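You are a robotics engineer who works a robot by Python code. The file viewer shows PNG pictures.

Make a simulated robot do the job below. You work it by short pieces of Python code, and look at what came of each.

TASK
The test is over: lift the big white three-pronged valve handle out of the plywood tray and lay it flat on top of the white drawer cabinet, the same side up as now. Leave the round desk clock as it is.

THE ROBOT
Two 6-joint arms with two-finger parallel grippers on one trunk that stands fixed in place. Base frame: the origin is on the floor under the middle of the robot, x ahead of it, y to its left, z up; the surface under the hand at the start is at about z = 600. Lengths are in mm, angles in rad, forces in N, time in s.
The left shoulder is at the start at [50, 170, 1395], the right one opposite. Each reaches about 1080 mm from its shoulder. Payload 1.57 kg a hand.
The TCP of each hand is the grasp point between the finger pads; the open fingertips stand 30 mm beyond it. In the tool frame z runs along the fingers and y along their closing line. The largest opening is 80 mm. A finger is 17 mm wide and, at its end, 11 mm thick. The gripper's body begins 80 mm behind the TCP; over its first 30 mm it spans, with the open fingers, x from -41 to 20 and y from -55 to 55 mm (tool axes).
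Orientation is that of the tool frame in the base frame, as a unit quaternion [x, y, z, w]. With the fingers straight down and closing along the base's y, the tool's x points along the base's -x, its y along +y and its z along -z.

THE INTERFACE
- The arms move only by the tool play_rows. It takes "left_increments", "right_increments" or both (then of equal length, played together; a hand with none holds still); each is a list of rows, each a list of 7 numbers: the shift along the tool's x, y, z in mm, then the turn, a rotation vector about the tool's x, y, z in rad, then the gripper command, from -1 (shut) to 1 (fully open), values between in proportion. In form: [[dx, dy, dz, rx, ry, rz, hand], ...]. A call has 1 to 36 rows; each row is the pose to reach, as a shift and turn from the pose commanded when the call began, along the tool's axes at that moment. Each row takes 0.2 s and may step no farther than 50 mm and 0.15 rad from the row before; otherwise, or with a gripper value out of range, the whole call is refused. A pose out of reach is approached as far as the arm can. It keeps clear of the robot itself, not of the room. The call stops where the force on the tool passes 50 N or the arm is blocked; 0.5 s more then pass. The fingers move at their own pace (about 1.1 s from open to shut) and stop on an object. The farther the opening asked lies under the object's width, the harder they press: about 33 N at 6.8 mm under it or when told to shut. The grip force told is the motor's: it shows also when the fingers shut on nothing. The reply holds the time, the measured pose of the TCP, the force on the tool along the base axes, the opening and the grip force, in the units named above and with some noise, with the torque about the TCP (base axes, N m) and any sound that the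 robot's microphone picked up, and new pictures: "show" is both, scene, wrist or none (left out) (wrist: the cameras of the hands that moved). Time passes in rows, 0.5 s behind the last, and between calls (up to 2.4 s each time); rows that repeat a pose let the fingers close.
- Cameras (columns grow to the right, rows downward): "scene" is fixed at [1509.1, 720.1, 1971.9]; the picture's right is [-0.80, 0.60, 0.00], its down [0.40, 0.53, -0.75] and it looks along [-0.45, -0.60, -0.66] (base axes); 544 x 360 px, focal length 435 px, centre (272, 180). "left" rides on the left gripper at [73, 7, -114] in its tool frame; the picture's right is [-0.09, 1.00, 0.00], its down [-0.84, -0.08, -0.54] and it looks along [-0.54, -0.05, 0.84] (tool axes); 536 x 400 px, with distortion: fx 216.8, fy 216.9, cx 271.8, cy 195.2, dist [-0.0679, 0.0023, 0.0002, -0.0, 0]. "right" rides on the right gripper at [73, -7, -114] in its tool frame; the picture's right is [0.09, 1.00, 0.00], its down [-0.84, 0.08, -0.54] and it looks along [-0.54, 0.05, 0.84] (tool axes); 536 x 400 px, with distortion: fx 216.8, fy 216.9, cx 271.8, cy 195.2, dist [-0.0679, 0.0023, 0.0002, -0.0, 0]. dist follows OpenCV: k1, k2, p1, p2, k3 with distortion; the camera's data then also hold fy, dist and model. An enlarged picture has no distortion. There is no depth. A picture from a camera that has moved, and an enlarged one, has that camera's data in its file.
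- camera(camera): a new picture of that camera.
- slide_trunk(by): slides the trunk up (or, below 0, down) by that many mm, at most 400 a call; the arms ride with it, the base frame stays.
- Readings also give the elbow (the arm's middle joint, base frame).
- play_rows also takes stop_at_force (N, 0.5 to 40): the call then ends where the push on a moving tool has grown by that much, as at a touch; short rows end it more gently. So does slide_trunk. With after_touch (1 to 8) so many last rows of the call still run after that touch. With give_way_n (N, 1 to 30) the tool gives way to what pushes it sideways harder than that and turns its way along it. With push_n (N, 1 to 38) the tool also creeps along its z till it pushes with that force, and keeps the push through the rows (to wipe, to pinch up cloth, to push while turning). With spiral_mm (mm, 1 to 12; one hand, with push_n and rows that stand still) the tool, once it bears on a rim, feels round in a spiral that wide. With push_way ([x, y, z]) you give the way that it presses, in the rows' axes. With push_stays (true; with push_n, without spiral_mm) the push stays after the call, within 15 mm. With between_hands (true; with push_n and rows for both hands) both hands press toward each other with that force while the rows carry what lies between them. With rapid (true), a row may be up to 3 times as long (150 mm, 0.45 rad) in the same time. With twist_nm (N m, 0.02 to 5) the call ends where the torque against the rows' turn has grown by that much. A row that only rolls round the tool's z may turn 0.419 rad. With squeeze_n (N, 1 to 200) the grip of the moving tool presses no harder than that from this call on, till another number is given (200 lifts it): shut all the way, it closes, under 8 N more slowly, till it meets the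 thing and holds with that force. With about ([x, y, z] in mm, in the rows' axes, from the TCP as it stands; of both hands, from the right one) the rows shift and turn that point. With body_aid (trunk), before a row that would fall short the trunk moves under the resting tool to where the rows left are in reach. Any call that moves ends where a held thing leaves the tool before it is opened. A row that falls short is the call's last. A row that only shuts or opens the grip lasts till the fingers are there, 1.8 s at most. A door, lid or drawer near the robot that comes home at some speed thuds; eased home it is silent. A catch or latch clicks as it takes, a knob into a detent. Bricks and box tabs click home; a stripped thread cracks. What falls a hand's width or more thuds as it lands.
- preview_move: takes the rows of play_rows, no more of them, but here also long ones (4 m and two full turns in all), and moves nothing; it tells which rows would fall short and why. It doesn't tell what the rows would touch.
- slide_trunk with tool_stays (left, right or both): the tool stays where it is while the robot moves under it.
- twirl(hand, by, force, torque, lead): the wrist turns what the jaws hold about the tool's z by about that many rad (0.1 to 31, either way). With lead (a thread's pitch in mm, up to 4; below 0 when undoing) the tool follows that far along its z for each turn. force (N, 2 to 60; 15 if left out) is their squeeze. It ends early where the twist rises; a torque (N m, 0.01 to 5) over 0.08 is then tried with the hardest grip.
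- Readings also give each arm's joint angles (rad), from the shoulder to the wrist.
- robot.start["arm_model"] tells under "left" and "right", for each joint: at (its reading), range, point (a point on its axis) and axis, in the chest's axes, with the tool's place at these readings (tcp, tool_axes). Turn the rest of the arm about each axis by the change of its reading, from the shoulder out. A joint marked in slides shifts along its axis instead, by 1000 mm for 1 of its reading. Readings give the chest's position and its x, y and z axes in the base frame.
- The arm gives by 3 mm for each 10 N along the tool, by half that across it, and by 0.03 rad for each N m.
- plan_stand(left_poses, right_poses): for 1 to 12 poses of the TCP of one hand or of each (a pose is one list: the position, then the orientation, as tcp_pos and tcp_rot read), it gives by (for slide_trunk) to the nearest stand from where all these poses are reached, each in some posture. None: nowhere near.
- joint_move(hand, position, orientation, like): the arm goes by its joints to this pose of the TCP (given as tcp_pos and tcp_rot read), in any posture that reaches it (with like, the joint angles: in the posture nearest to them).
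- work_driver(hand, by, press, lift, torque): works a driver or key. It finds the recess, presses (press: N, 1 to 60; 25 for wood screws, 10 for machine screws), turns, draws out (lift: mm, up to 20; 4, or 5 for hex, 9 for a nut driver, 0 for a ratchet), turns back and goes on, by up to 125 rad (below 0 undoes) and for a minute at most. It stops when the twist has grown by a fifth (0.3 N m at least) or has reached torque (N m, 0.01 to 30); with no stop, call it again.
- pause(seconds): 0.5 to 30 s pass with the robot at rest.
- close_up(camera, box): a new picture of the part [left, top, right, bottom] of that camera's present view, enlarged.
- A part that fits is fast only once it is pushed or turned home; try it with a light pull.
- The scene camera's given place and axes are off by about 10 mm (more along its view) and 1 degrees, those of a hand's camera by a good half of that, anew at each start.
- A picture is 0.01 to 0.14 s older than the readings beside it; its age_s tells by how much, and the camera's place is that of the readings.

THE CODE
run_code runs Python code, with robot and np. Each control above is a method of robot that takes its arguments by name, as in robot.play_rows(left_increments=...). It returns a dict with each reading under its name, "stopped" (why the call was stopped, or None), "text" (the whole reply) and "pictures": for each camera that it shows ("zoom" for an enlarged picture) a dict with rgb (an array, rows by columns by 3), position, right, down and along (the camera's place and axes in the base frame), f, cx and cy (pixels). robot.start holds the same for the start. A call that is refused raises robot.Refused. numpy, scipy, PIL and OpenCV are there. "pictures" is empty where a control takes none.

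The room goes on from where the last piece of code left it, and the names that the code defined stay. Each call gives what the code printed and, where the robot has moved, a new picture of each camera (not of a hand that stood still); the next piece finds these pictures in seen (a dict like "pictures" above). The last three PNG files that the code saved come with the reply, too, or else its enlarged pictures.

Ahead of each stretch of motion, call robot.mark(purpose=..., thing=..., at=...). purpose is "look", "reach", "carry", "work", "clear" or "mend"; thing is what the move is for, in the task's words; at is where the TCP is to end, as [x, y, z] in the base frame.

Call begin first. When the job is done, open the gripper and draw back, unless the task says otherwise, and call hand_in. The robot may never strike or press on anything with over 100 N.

Request:
begin()

```text
The code runs in /workdir/runs/start0.
t: 0.0
left_tcp_pos: [689.0, -70.8, 1173.6]
left_tcp_rot: [0.0, 1.0, 0.002, 0.001]
left_contact_force: [0.2, -0.1, -0.2]
left_wrist_torque: [-0.02, -0.03, -0.02]
left_opening: 80.1
left_finger_force: 0.2
left_joint angles: [-0.36, 0.0, 0.143, 0.14, -0.002, -1.571, 0.36]
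left_elbow: [594.3, -34.4, 1394.7]
right_tcp_pos: [204.9, -637.1, 1173.8]
right_tcp_rot: [0.001, 1.0, 0.002, 0.0]
right_contact_force: [0.1, 0.6, -0.6]
right_wrist_torque: [-0.03, 0.01, 0.0]
right_opening: 80.1
right_finger_force: 0.1
right_joint angles: [1.25, 0.0, 0.054, 0.037, 0.0, -1.571, -1.25]
right_elbow: [172.4, -539.6, 1394.4]
trunk travel left (down, up): [-900.0, 70.0]
chest position: [1.1, -1.0, 1395.4]
chest axes: [[1.0, 0.0002, -0.0001], [-0.0002, 1.0, 0.001], [0.0001, -0.001, 1.0]]
at 0 s; pictures: scene, right, left
```

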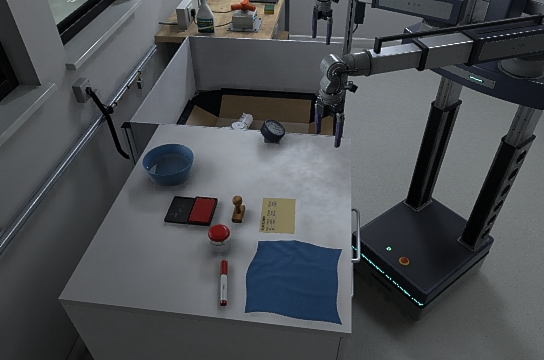

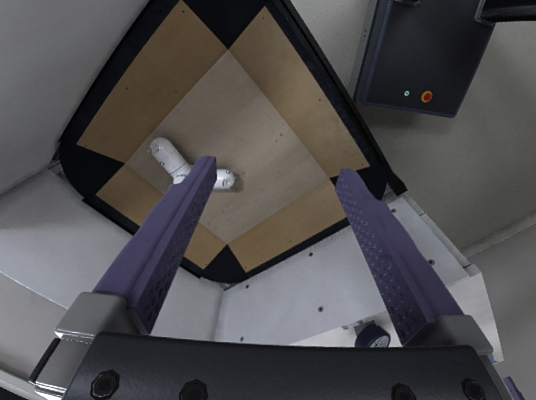

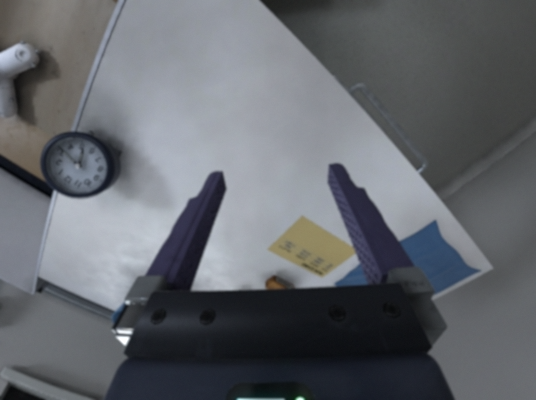

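```python
from PIL import Image
import cv2
S=robot.start
print(S.keys())
for k,p in S['pictures'].items():
    print(k,{a:b for a,b in p.items() if a!='rgb'})
print(S['arm_model'])
def save(p,name,sc=1):
    im=Image.fromarray(np.asarray(p['rgb']).astype(np.uint8))
    if sc!=1: im=im.resize((im.width*sc,im.height*sc),Image.LANCZOS)
    im.save(name)
save(S['pictures']['scene'],'scene.png',3)
save(S['pictures']['right'],'right.png',3)
save(S['pictures']['left'],'left.png',3)
```

```text
dict_keys(['stopped', 'text', 't', 'left_tcp_pos', 'left_tcp_rot', 'left_contact_force', 'left_wrist_torque', 'left_opening', 'left_finger_force', 'left_joint angles', 'left_elbow', 'right_tcp_pos', 'right_tcp_rot', 'right_contact_force', 'right_wrist_torque', 'right_opening', 'right_finger_force', 'right_joint angles', 'right_elbow', 'trunk travel left (down, up)', 'chest position', 'chest axes', 'pictures', 'arm_model'])
scene {'position': array([1509.1,  720.1, 1971.9]), 'right': array([-0.799 ,  0.6013,  0.    ]), 'down': array([ 0.3991,  0.5303, -0.748 ]), 'along': array([-0.4498, -0.5976, -0.6637]), 'f': 434.8, 'cx': 272.0, 'cy': 180.0, 'age_s': 0.041}
right {'position': array([ 132.6, -644.1, 1287.3]), 'right': array([-9.350e-02,  9.956e-01,  1.000e-04]), 'down': array([0.8371, 0.0785, 0.5415]), 'along': array([ 0.5391,  0.0507, -0.8407]), 'f': 216.8, 'cx': 271.8, 'cy': 195.2, 'fy': 216.9, 'dist': array([-0.0679,  0.0023,  0.0002, -0.    ,  0.    ]), 'model': 'radial', 'age_s': 0.018}
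left {'position': array([ 617.3,  -64.1, 1288. ]), 'right': array([0.0917, 0.9958, 0.0028]), 'down': array([ 0.8376, -0.0787,  0.5406]), 'along': array([ 0.5385, -0.0471, -0.8413]), 'f': 216.8, 'cx': 271.8, 'cy': 195.2, 'fy': 216.9, 'dist': array([-0.0679,  0.0023,  0.0002, -0.    ,  0.    ]), 'model': 'radial', 'age_s': 0.022}
{'left': {'at': [-0.35901, 0.0, 0.14329, 0.13945, -0.00227, -1.5701, 0.35919], 'range': [[-1.8675, 1.8675], [0.0, 0.0], [0.0, 0.24435], [0.0, 0.24435], [-2.86234, 2.86234], [-2.00713, 2.00713], [-3.00197, 3.00197]], 'point': [[49.9, 171.3, -109.5], [49.9, 171.4, 0.5], [446.2, 22.7, 0.7], [595.6, -33.4, 0.8], [595.6, -33.4, 0.8], [689.2, -68.5, 0.8], [689.3, -68.4, -64.2]], 'axis': [[-0.0001, 0.001, 1.0], [0.0, 0.0, 0.0], [0.9363, -0.3513, 0.0004], [0.9363, -0.3513, 0.0004], [-0.9363, 0.3513, -0.0004], [-0.3513, -0.9363, -0.0013], [-0.0015, -0.0008, 1.0]], 'slides': [False, False, True, True, False, False, False], 'tcp': [689.5, -68.3, -219.2], 'tool_axes': [[-1.0, -0.0002, -0.0015], [-0.0002, 1.0, 0.0008], [0.0015, 0.0008, -1.0]]}, 'right': {'at': [1.25, 0.0, 0.05445, 0.03683, 0.0, -1.5708, -1.25], 'range': [[-1.8675, 1.8675], [0.0, 0.0], [0.0, 0.24435], [0.0, 0.24435], [-2.86234, 2.86234], [-2.00713, 2.00713], [-3.00197, 3.00197]], 'point': [[49.9, -168.7, -109.2], [49.9, -168.6, 0.8], [155.4, -486.1, 1.2], [173.4, -540.1, 1.2], [173.4, -540.1, 1.2], [204.9, -635.0, 1.3], [204.9, -635.0, -63.7]], 'axis': [[0.0001, -0.001, -1.0], [0.0, 0.0, 0.0], [0.3154, -0.949, 0.001], [0.3154, -0.949, 0.001], [0.3154, -0.949, 0.001], [-0.949, -0.3154, 0.0003], [0.0, -0.001, -1.0]], 'slides': [False, False, True, True, False, False, False], 'tcp': [204.9, -635.2, -218.7], 'tool_axes': [[-1.0, 0.0, 0.0], [0.0, 1.0, -0.001], [0.0, -0.001, -1.0]]}}
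at 0 s; pictures: scene.png, right.png, left.png
```

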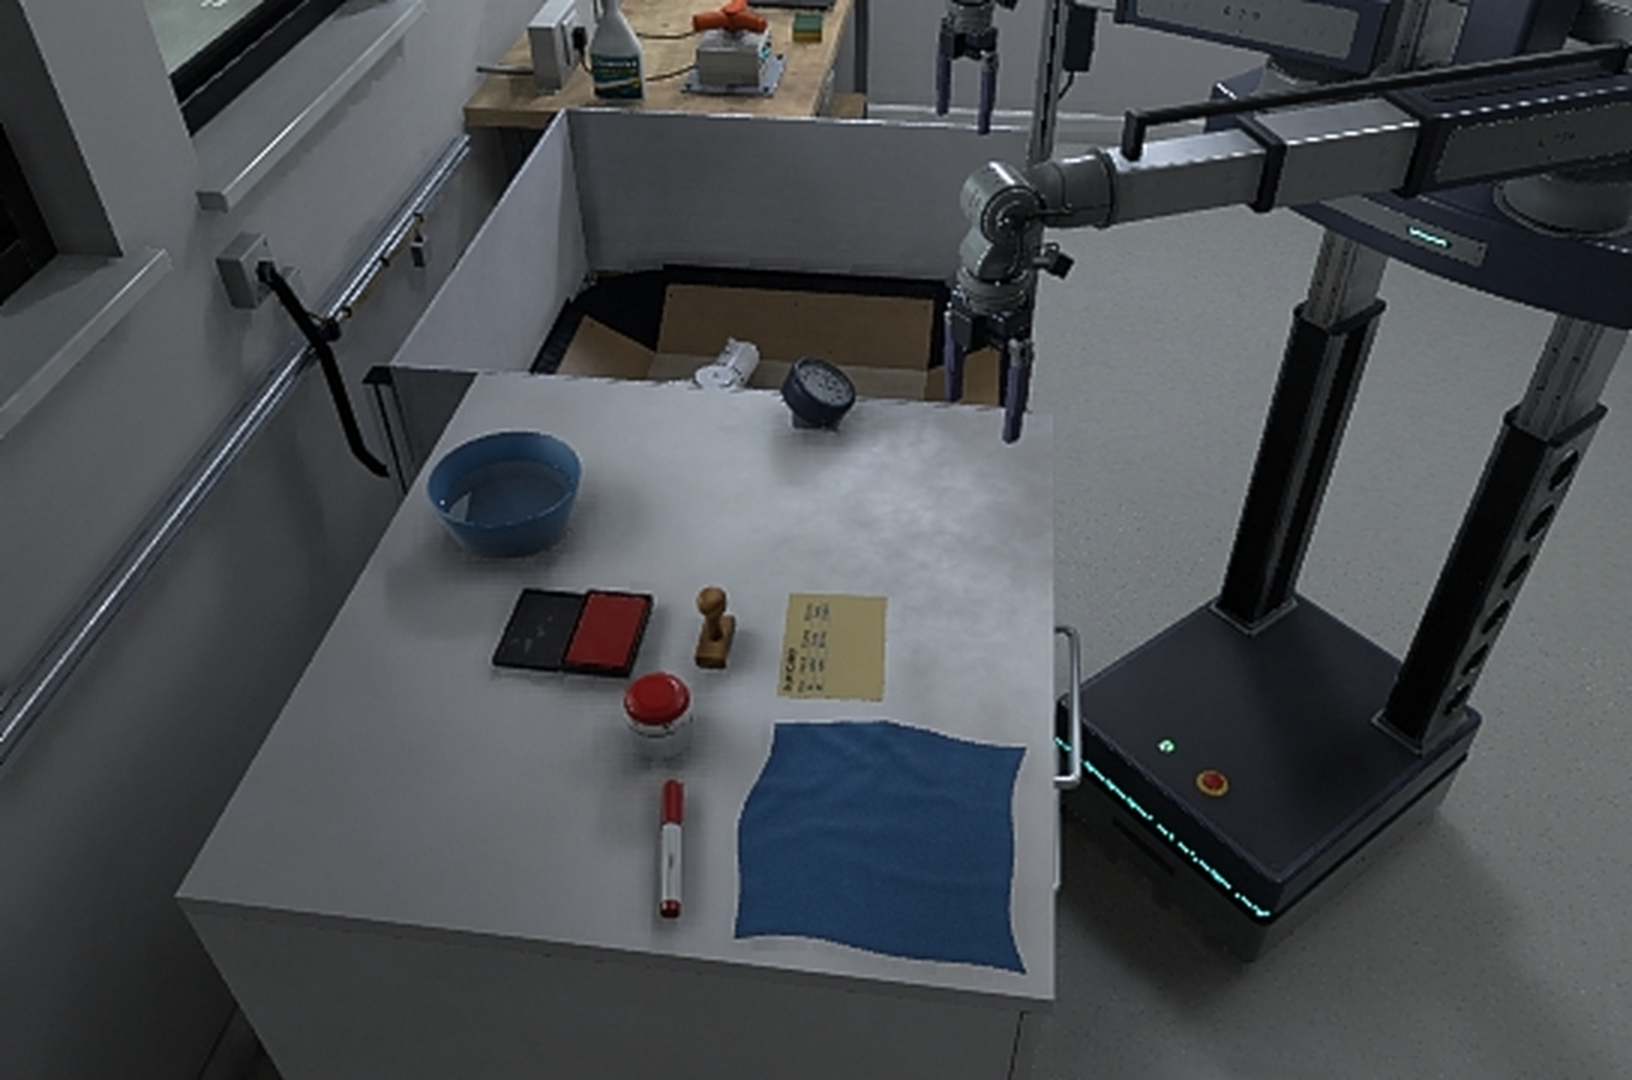

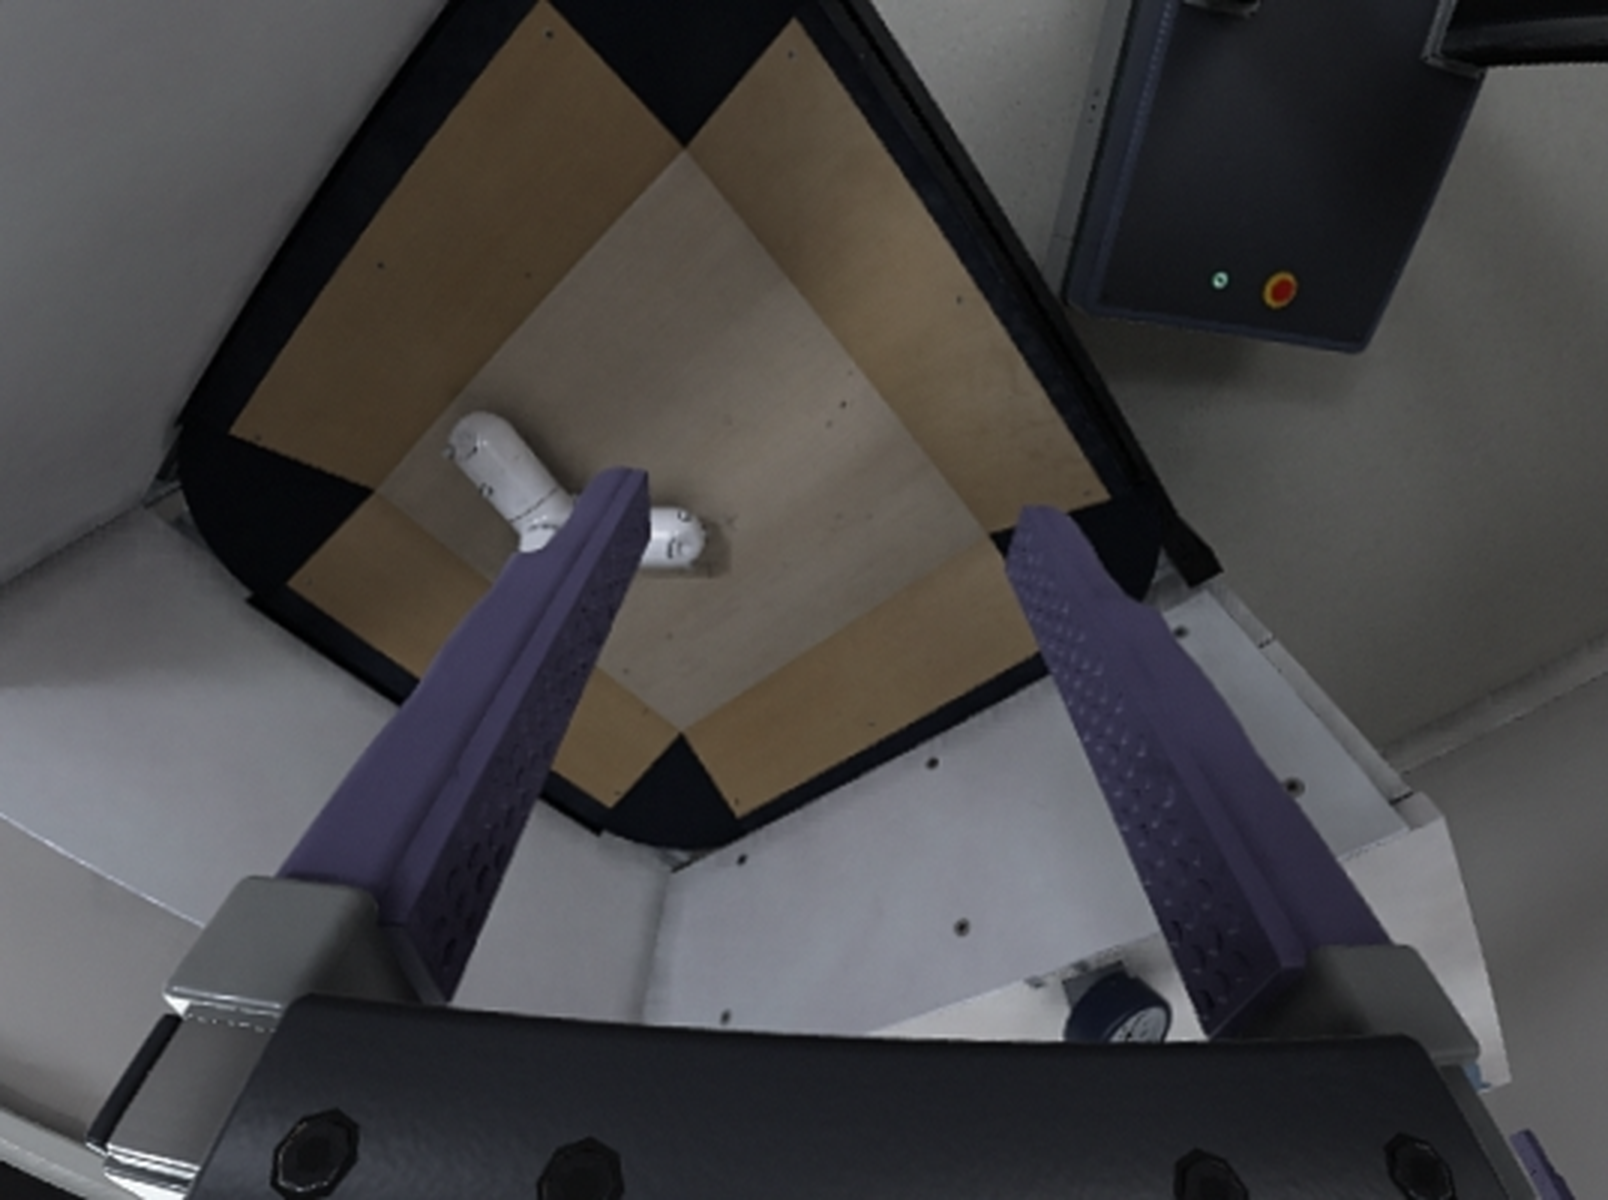

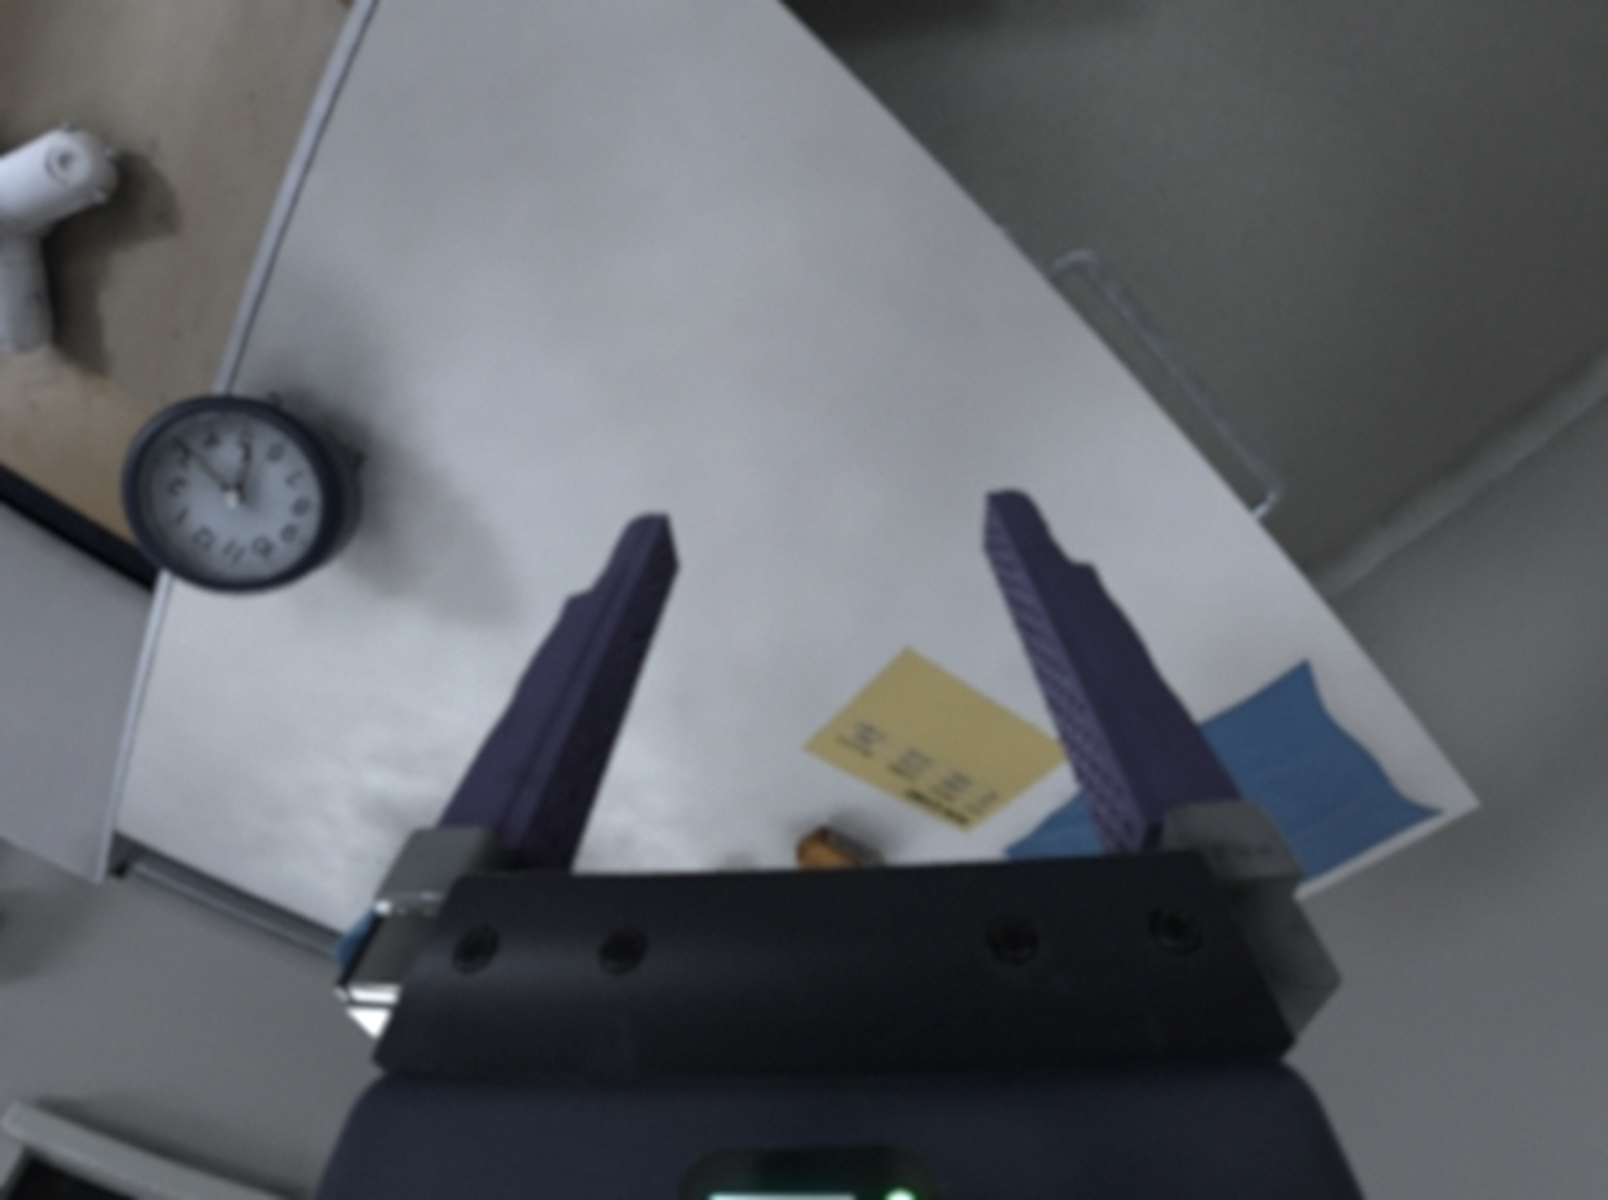

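```python
z1=robot.close_up(camera='scene',box=[200,90,320,170])['pictures']['zoom']
z2=robot.close_up(camera='right',box=[120,110,280,230])['pictures']['zoom']
z3=robot.close_up(camera='left',box=[0,20,160,220])['pictures']['zoom']
for z in (z1,z2,z3): print({a:b for a,b in z.items() if a!='rgb'}, z['rgb'].shape)
save(z1,'z1.png',2);save(z2,'z2.png',2);save(z3,'z3.png',2)
```

```text
{'position': array([1509.1,  720.1, 1971.9]), 'right': array([-0.799 ,  0.6013,  0.    ]), 'down': array([ 0.3991,  0.5303, -0.748 ]), 'along': array([-0.4498, -0.5976, -0.6637]), 'f': 1956.7, 'cx': 326.0, 'cy': 405.0, 'age_s': 0.041} (360, 544, 3)
{'position': array([ 132.6, -644.1, 1287.3]), 'right': array([-9.350e-02,  9.956e-01,  1.000e-04]), 'down': array([0.8371, 0.0785, 0.5415]), 'along': array([ 0.5391,  0.0507, -0.8407]), 'f': 683.6, 'cx': 506.0, 'cy': 281.8, 'age_s': 0.018} (396, 536, 3)
{'position': array([ 617.3,  -64.1, 1288. ]), 'right': array([0.0917, 0.9958, 0.0028]), 'down': array([ 0.8376, -0.0787,  0.5406]), 'along': array([ 0.5385, -0.0471, -0.8413]), 'f': 340.3, 'cx': 590.7, 'cy': 350.9, 'age_s': 0.022} (396, 536, 3)
at 0 s; pictures: z1.png, z2.png, z3.png
```

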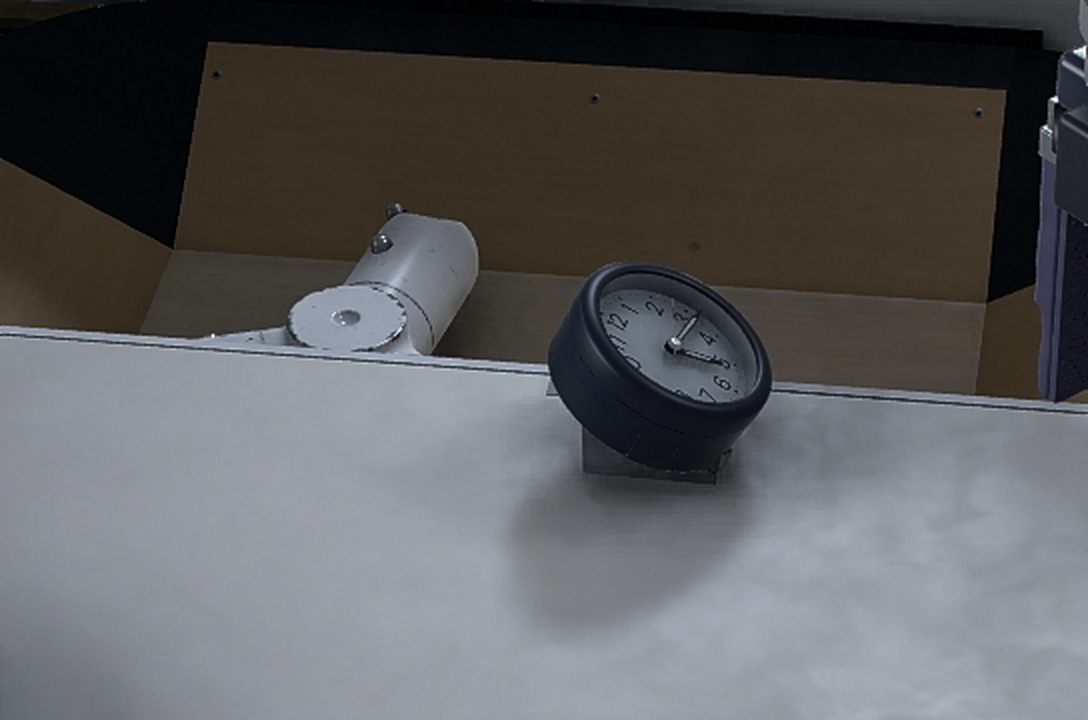

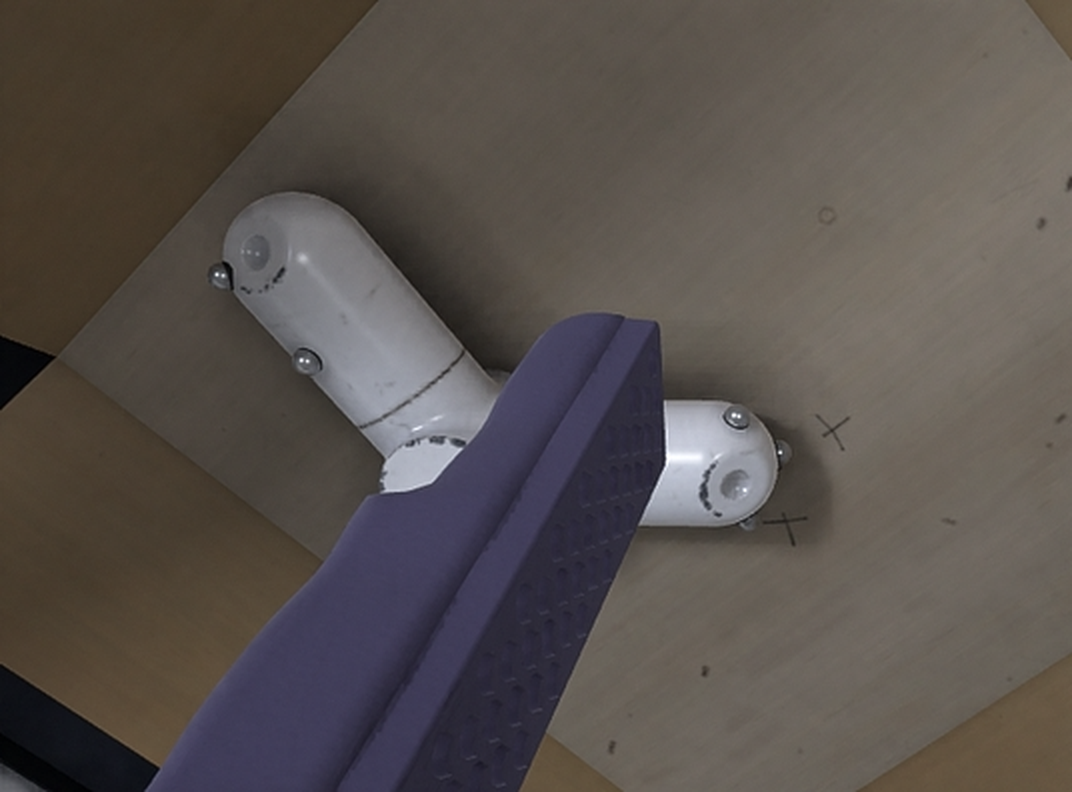

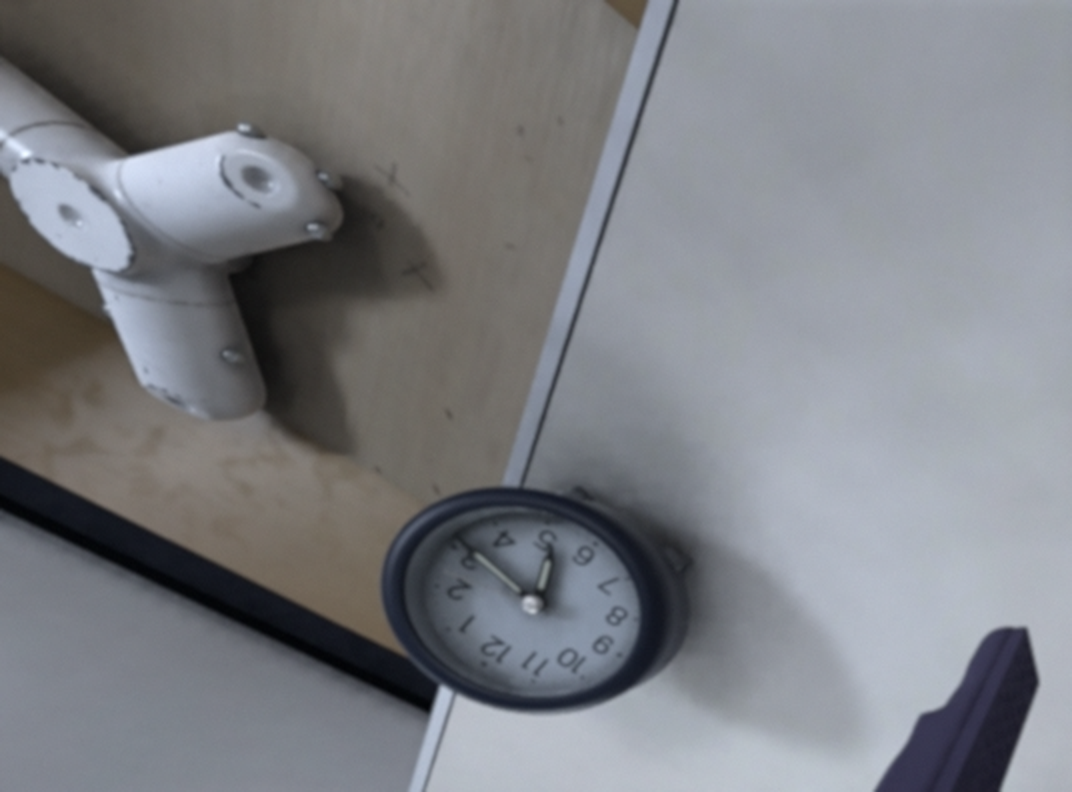

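```python
np.set_printoptions(precision=1,suppress=True,linewidth=150)
def ray(p,u,v):
    if 'dist' in p:
        K=np.array([[p['f'],0,p['cx']],[0,p['fy'],p['cy']],[0,0,1]])
        x,y=cv2.undistortPointsIter(np.array([[[u,v]]],float),K,np.array(p['dist'],float),None,None,(3,100,1e-9))[0,0]
    else:
        x=(u-p['cx'])/p['f'];y=(v-p['cy'])/p['f']
    d=x*np.array(p['right'])+y*np.array(p['down'])+np.array(p['along'])
    return np.array(p['position'],float),d/np.linalg.norm(d)
def tri(*rs):
    A=np.zeros((3,3));b=np.zeros(3)
    for o,d in rs:
        M=np.eye(3)-np.outer(d,d);A+=M;b+=M@o
    X=np.linalg.solve(A,b)
    return X,[round(float(np.linalg.norm(np.cross(X-o,d))),1) for o,d in rs]
def onz(p,u,v,z):
    o,d=ray(p,u,v);return o+d*(z-o[2])/d[2]
def proj(p,X):
    q=np.array(X,float)-p['position']
    x=q@p['right']/(q@p['along']);y=q@p['down']/(q@p['along'])
    if 'dist' in p:
        k1,k2,p1,p2,k3=p['dist'];r=x*x+y*y;s=1+k1*r+k2*r*r
        x,y=x*s+2*p1*x*y+p2*(r+2*x*x),y*s+p1*(r+2*y*y)+2*p2*x*y
    return np.array([p['cx']+p['f']*x,p['cy']+p['f']*y])
sc,R0,L0=[S['pictures'][k] for k in ('scene','right','left')]
print('hub',tri(ray(z1,173,158.5),ray(z3,35.5,107)))
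print('A',tri(ray(z2,368,242.5),ray(z3,128.5,89.5)))
print('cross1',tri(ray(z2,833/2,215),ray(z3,393/2,177/2)))
print('cross2',tri(ray(z2,787/2,261),ray(z3,417/2,269/2)))
print('B ball1',tri(ray(z2,219/2,275/2),ray(z1,395/2,210/2)))
print('B ball2',tri(ray(z2,306/2,361/2),ray(z1,381/2,243/2)))
print('clock c',tri(ray(z1,673/2,345/2),ray(z3,532/2,603/2)))
print('tray corner far',tri(ray(z1,174/2,249/2),ray(z2,55/2,357/2)))
print('tray corner near-right',tri(ray(z1,986/2,303/2),ray(R0,686/3,148/3)))
print('tray top corner',tri(ray(z1,208/2,42/2),ray(R0,229/3,432/3)))
print('cab corner',tri(ray(sc,1054/3,998/3),ray(L0,1479/3,802/3)))
print('note corners',tri(ray(sc,887/3,597/3),ray(L0,908/3,646/3)),tri(ray(sc,790/3,594/3),ray(L0,803/3,748/3)),tri(ray(sc,778/3,697/3),ray(L0,969/3,831/3)))
print('cab corner2',tri(ray(sc,1052/3,413/3),ray(R0,1443/3,820/3)))
```

```text
hub (array([ 507.7, -903. ,  660. ]), [9.9, 9.9])
A (array([ 503.3, -754.5,  644.1]), [5.7, 5.7])
cross1 (array([ 500.3, -710.1,  578.6]), [5.1, 5.1])
cross2 (array([ 563.3, -735.5,  579.7]), [6.3, 6.3])
B ball1 (array([  408.7, -1004.1,   654.3]), [0.1, 0.1])
B ball2 (array([ 445.2, -964.5,  665.7]), [0.2, 0.2])
clock c (array([ 705.1, -329.9, 1046.7]), [5.4, 5.4])
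tray corner far (array([  492.2, -1138.6,   590.2]), [2.4, 2.4])
tray corner near-right (array([ 122.4, -767.7,  595.8]), [6.3, 6.3])
tray top corner (array([  398.8, -1236.5,   661. ]), [2.4, 2.4])
cab corner (array([1036. ,  401.9, 1003.2]), [4.1, 4.1])
note corners (array([ 845.9,  -33.3, 1001.9]), [1.1, 1.1]) (array([ 924.5, -100.8,  999. ]), [1.7, 1.7]) (array([1020.1,    9. ,  998.5]), [0.7, 0.7])
cab corner2 (array([ 473.4, -155.7, 1011.4]), [6.5, 6.5])
at 0 s; pictures: none, as the robot has not moved
```

```python
def projN(p,X):
    q=X-np.array(p['position'])
    w=q@p['along']; x=q@p['right']/w;y=q@p['down']/w
    bad=(w<=0)
    if 'dist' in p:
        k1,k2,p1,p2,k3=p['dist'];r=x*x+y*y;s=1+k1*r+k2*r*r
        bad|=r>6
        x,y=x*s+2*p1*x*y+p2*(r+2*x*x),y*s+p1*(r+2*y*y)+2*p2*x*y
    u=p['cx']+p['f']*x;v=p['cy']+p['f']*y
    u=np.where(bad,-1e4,u)
    return u,v
def ortho(p,z,xr,yr,res,name,grid=100):
    # picture: up = +x, left = +y
    xs=np.arange(xr[1],xr[0],-res);ys=np.arange(yr[1],yr[0],-res)
    X=np.stack(list(np.meshgrid(xs,ys,indexing='ij'))+[np.full((len(xs),len(ys)),z)],-1).astype(float)
    u,v=projN(p,X)
    im=cv2.remap(np.ascontiguousarray(p['rgb']).astype(np.uint8),(u-.5).astype(np.float32),(v-.5).astype(np.float32),cv2.INTER_CUBIC)
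    im=np.clip(im*1.3,0,255).astype(np.uint8)
    for gx in range(int(np.ceil(xr[0]/grid))*grid,int(xr[1]),grid):
        r=int((xr[1]-gx)/res);cv2.line(im,(0,r),(im.shape[1],r),(0,200,0),1);cv2.putText(im,f'x{gx}',(2,r-2),0,.45,(255,255,0),1)
    for gy in range(int(np.ceil(yr[0]/grid))*grid,int(yr[1]),grid):
        c=int((yr[1]-gy)/res);cv2.line(im,(c,0),(c,im.shape[0]),(0,200,0),1);cv2.putText(im,f'y{gy}',(c+2,12),0,.45,(255,255,0),1)
    Image.fromarray(im).save(name);return im
ortho(sc,1000,(-200,1600),(-1500,600),1.6,'o1.png')
ortho(R0,632,(-200,1100),(-1400,0),1.2,'o2.png')
ortho(L0,1000,(300,1400),(-800,500),1.2,'o3.png');
```

```text
at 0 s; pictures: o1.png, o2.png, o3.png
```

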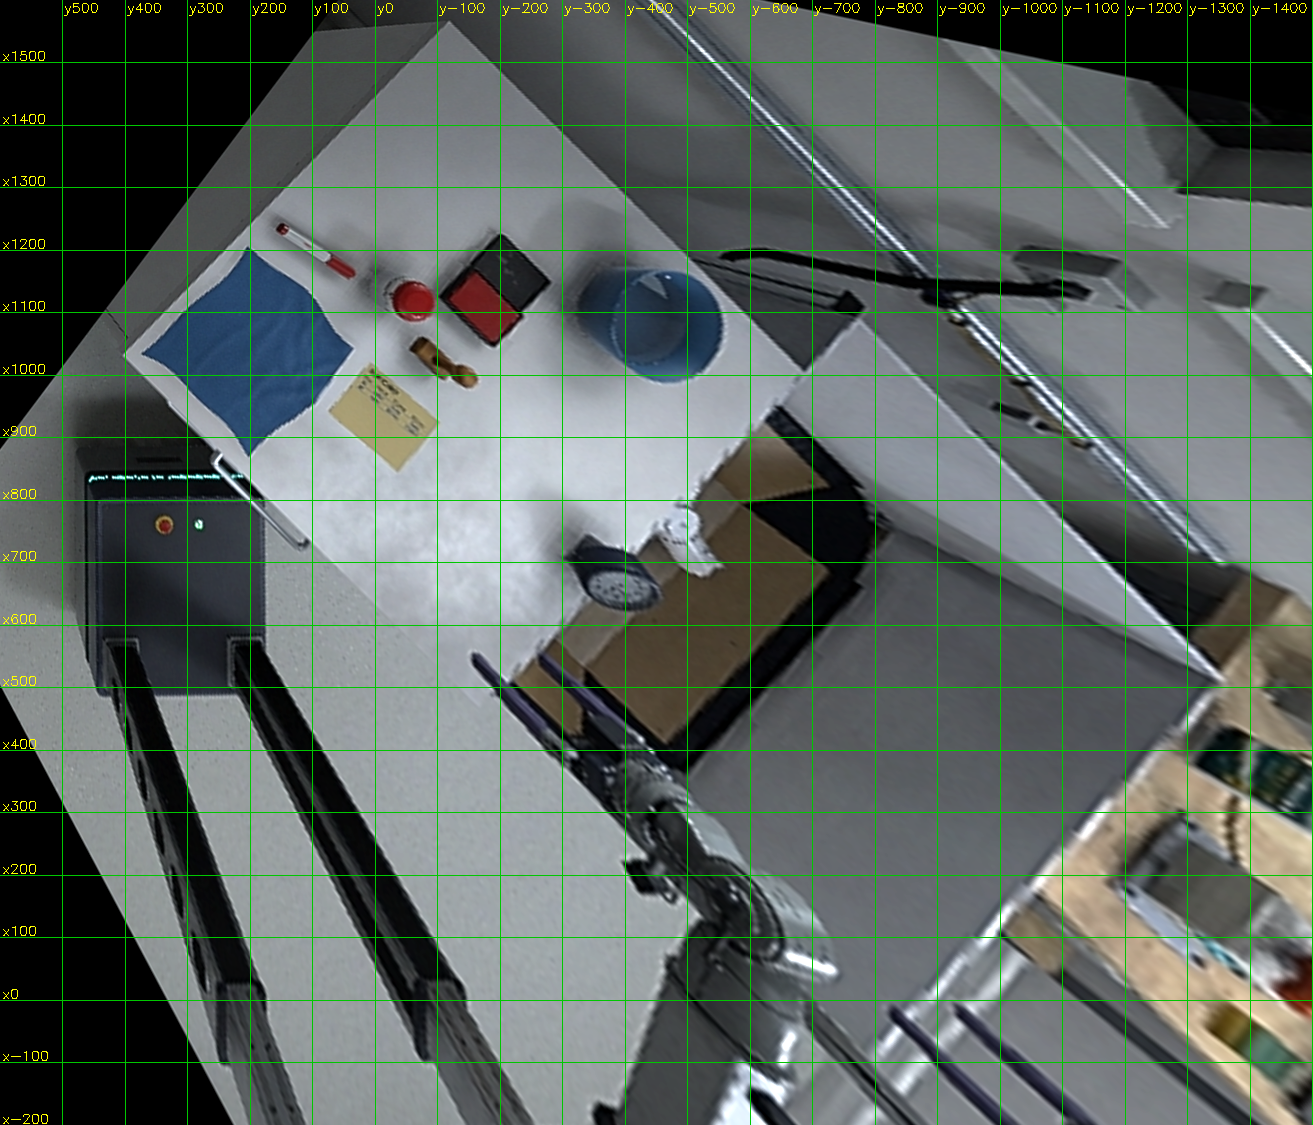

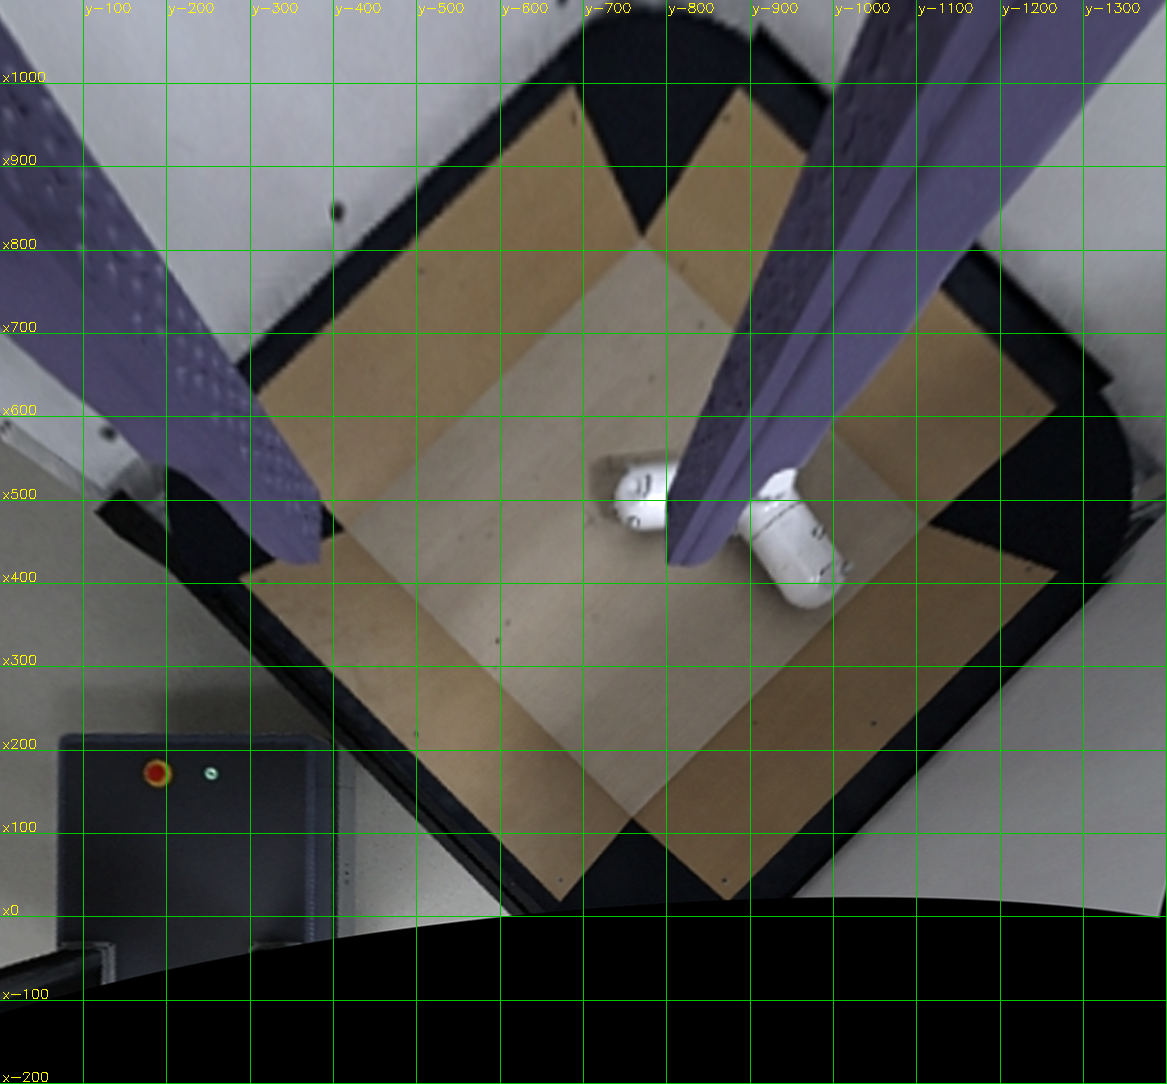

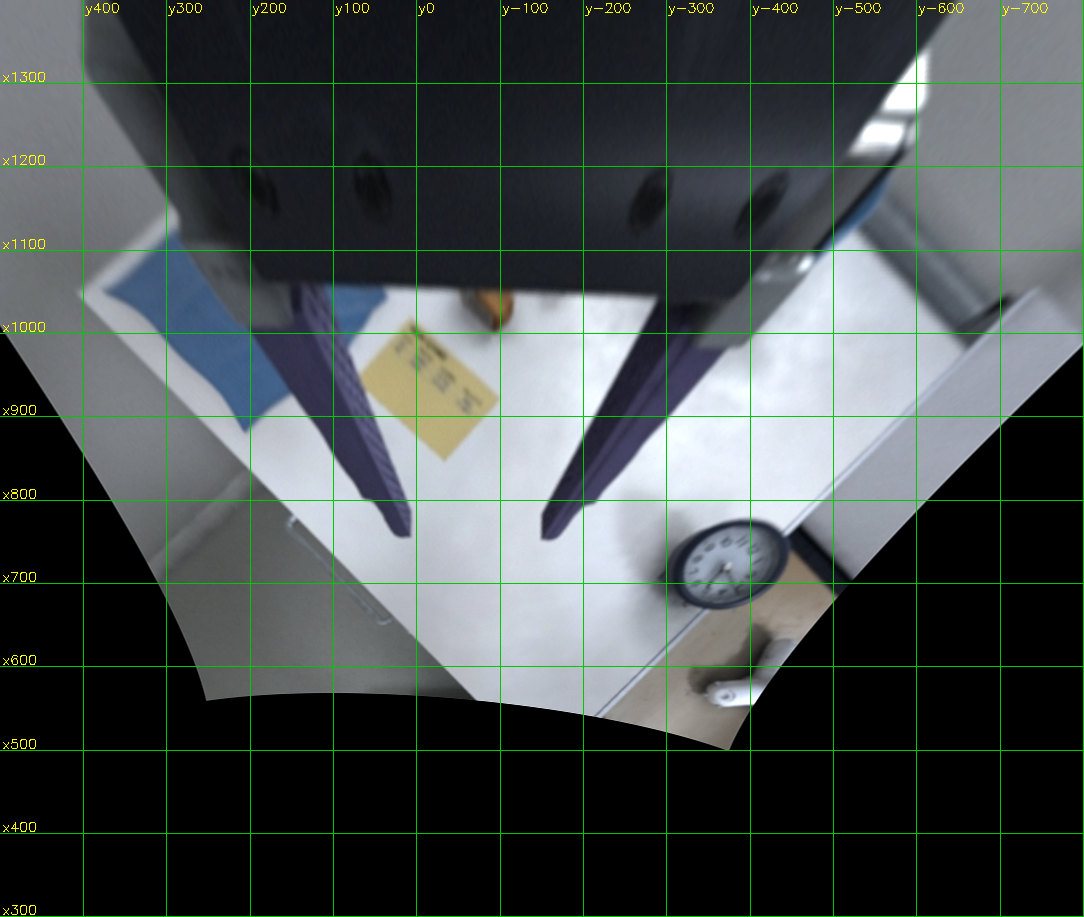

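```python
from scipy.spatial.transform import Rotation as Rot
for rows in ([[0,0,20,0,0,0,1]],[[0,0,50,0,0,0,1]],[[0,0,100,0,0,0,1]],[[0,0,-50,0,0,0,1]],[[-300,-190,0,0,0,0,1]],[[-300,-190,0,0,0,0,1],[-300,-190,400,0,0,0,1]]):
    try:
        r=robot.preview_move(right_increments=rows);print(rows,r['text'])
    except robot.Refused as e: print('ref',e)
print(robot.plan_stand(right_poses=[[505,-830,630,0,1,0,0]])['text'])
print(robot.plan_stand(right_poses=[[750,-80,1035,0,1,0,0]])['text'])
z4=robot.close_up(camera='scene',box=[300,0,544,160])['pictures']['zoom'];save(z4,'z4.png',2)
z5=robot.close_up(camera='left',box=[0,35,60,125])['pictures']['zoom'];save(z5,'z5.png',2)
z6=robot.close_up(camera='right',box=[140,125,245,200])['pictures']['zoom'];save(z6,'z6.png',2)
```

```text
[[0, 0, 20, 0, 0, 0, 1]] right hand would fall short: row 1 (row 1: the arm can't take that pose from this posture; short by 20.0 mm and 0.0 rad; no clear posture reaches the last pose from here; with body_aid the robot looks for a place from which the rows are in reach)
[[0, 0, 50, 0, 0, 0, 1]] right hand would fall short: row 1 (row 1: the arm can't take that pose from this posture; short by 49.0 mm and 0.0 rad; the last pose is in reach with the trunk moved by -50.0 mm; with body_aid the robot looks for a place from which the rows are in reach)
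[[0, 0, 100, 0, 0, 0, 1]] right hand would fall short: row 1 (row 1: the arm can't take that pose from this posture; short by 99.0 mm and 0.0 rad; the last pose is in reach with the trunk moved by -100.0 mm; with body_aid the robot looks for a place from which the rows are in reach)
[[0, 0, -50, 0, 0, 0, 1]] right hand would fall short: row 1 (row 1: the arm can't take that pose from this posture; short by 51.0 mm and 0.0 rad; the last pose is in reach with the trunk moved by 50.0 mm; with body_aid the robot looks for a place from which the rows are in reach)
[[-300, -190, 0, 0, 0, 0, 1]] every row is in reach
[[-300, -190, 0, 0, 0, 0, 1], [-300, -190, 400, 0, 0, 0, 1]] right hand would fall short: row 2 (row 2: the arm can't take that pose from this posture; short by 401.0 mm and 0.0 rad; the last pose is in reach with the trunk moved by -400.0 mm; with body_aid the robot looks for a place from which the rows are in reach)
by: None
by: None
at 0 s; pictures: scene, z4.png, z5.png, z6.png
```

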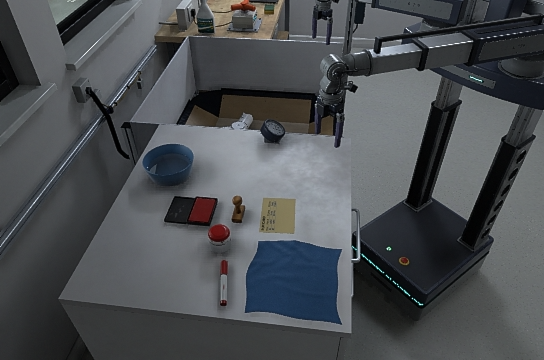

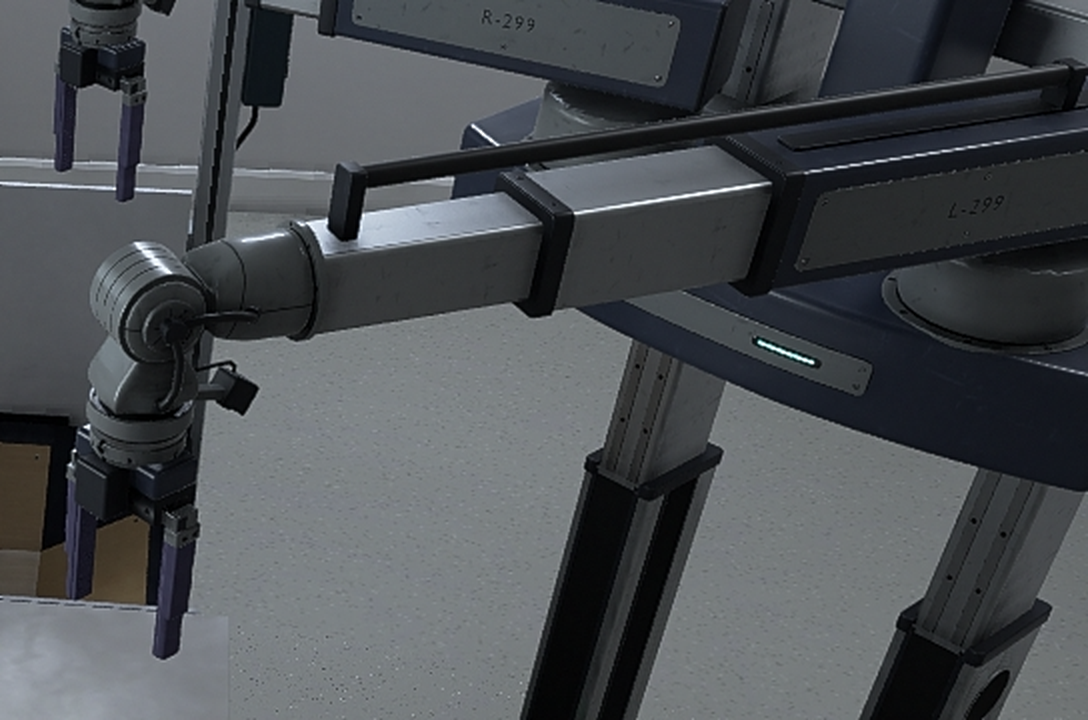

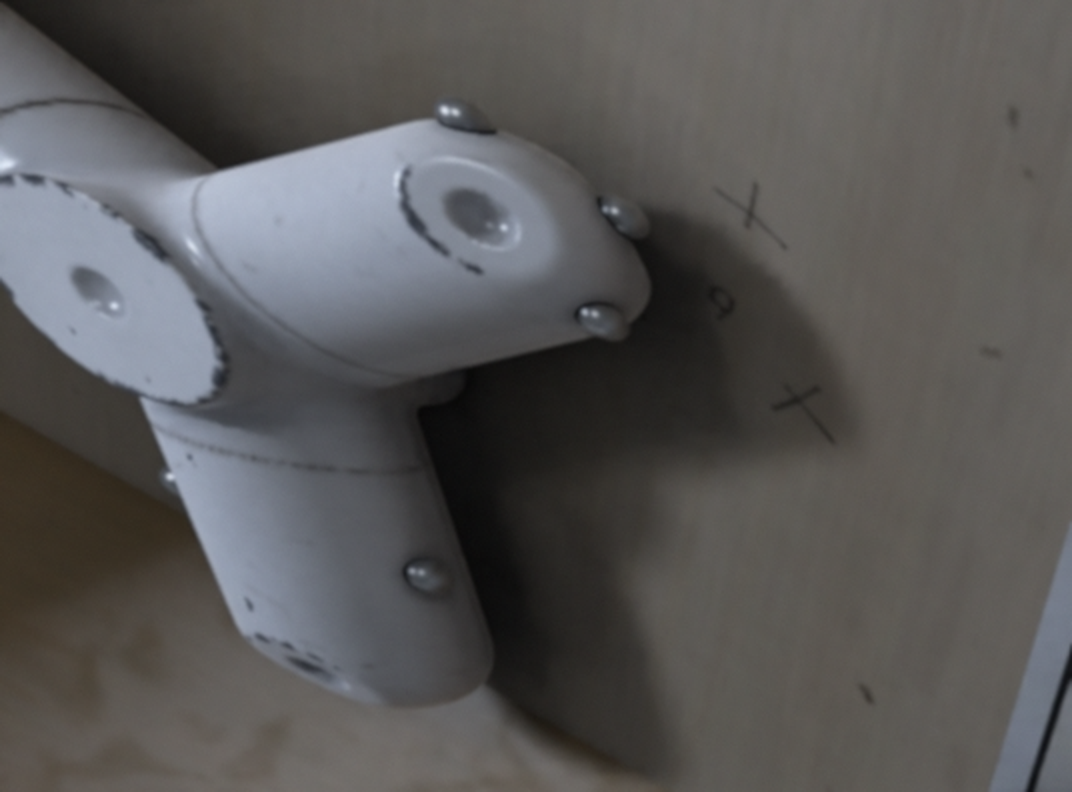

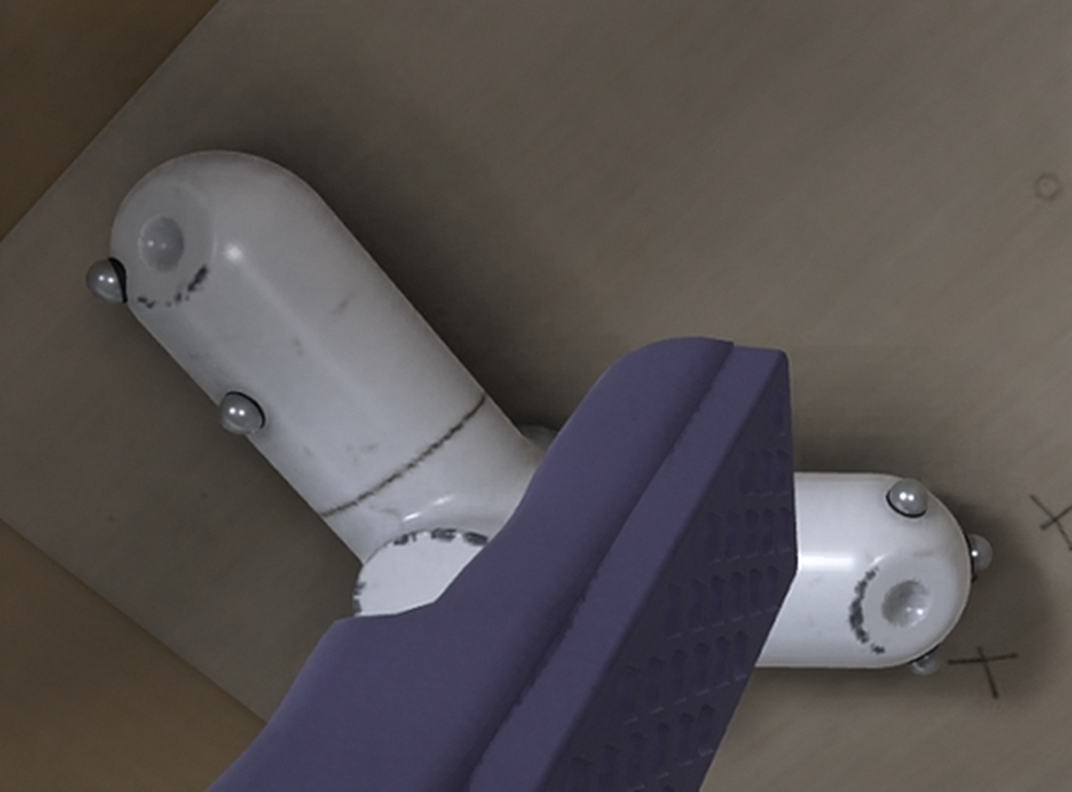

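```python
z7=robot.close_up(camera='scene',box=[290,0,410,80])['pictures']['zoom'];save(z7,'z7.png',2)
z8=robot.close_up(camera='scene',box=[140,0,380,150])['pictures']['zoom'];save(z8,'z8.png',2)
z9=robot.close_up(camera='scene',box=[222,104,272,134])['pictures']['zoom'];save(z9,'z9.png',2)
for P in ([505,-830,1395],[505,-830,1300],[205,-637,1395],[-130,-720,1000],[-130,-720,600]):print(P,proj(sc,P))
```

```text
[505, -830, 1395] [239.9 -15.4]
[505, -830, 1300] [241.1   8.3]
[205, -637, 1395] [327.2 -17.5]
[-130, -720, 1000] [358.   46.1]
[-130, -720, 600] [348.9 112.1]
at 0 s; pictures: z7.png, z8.png, z9.png
```

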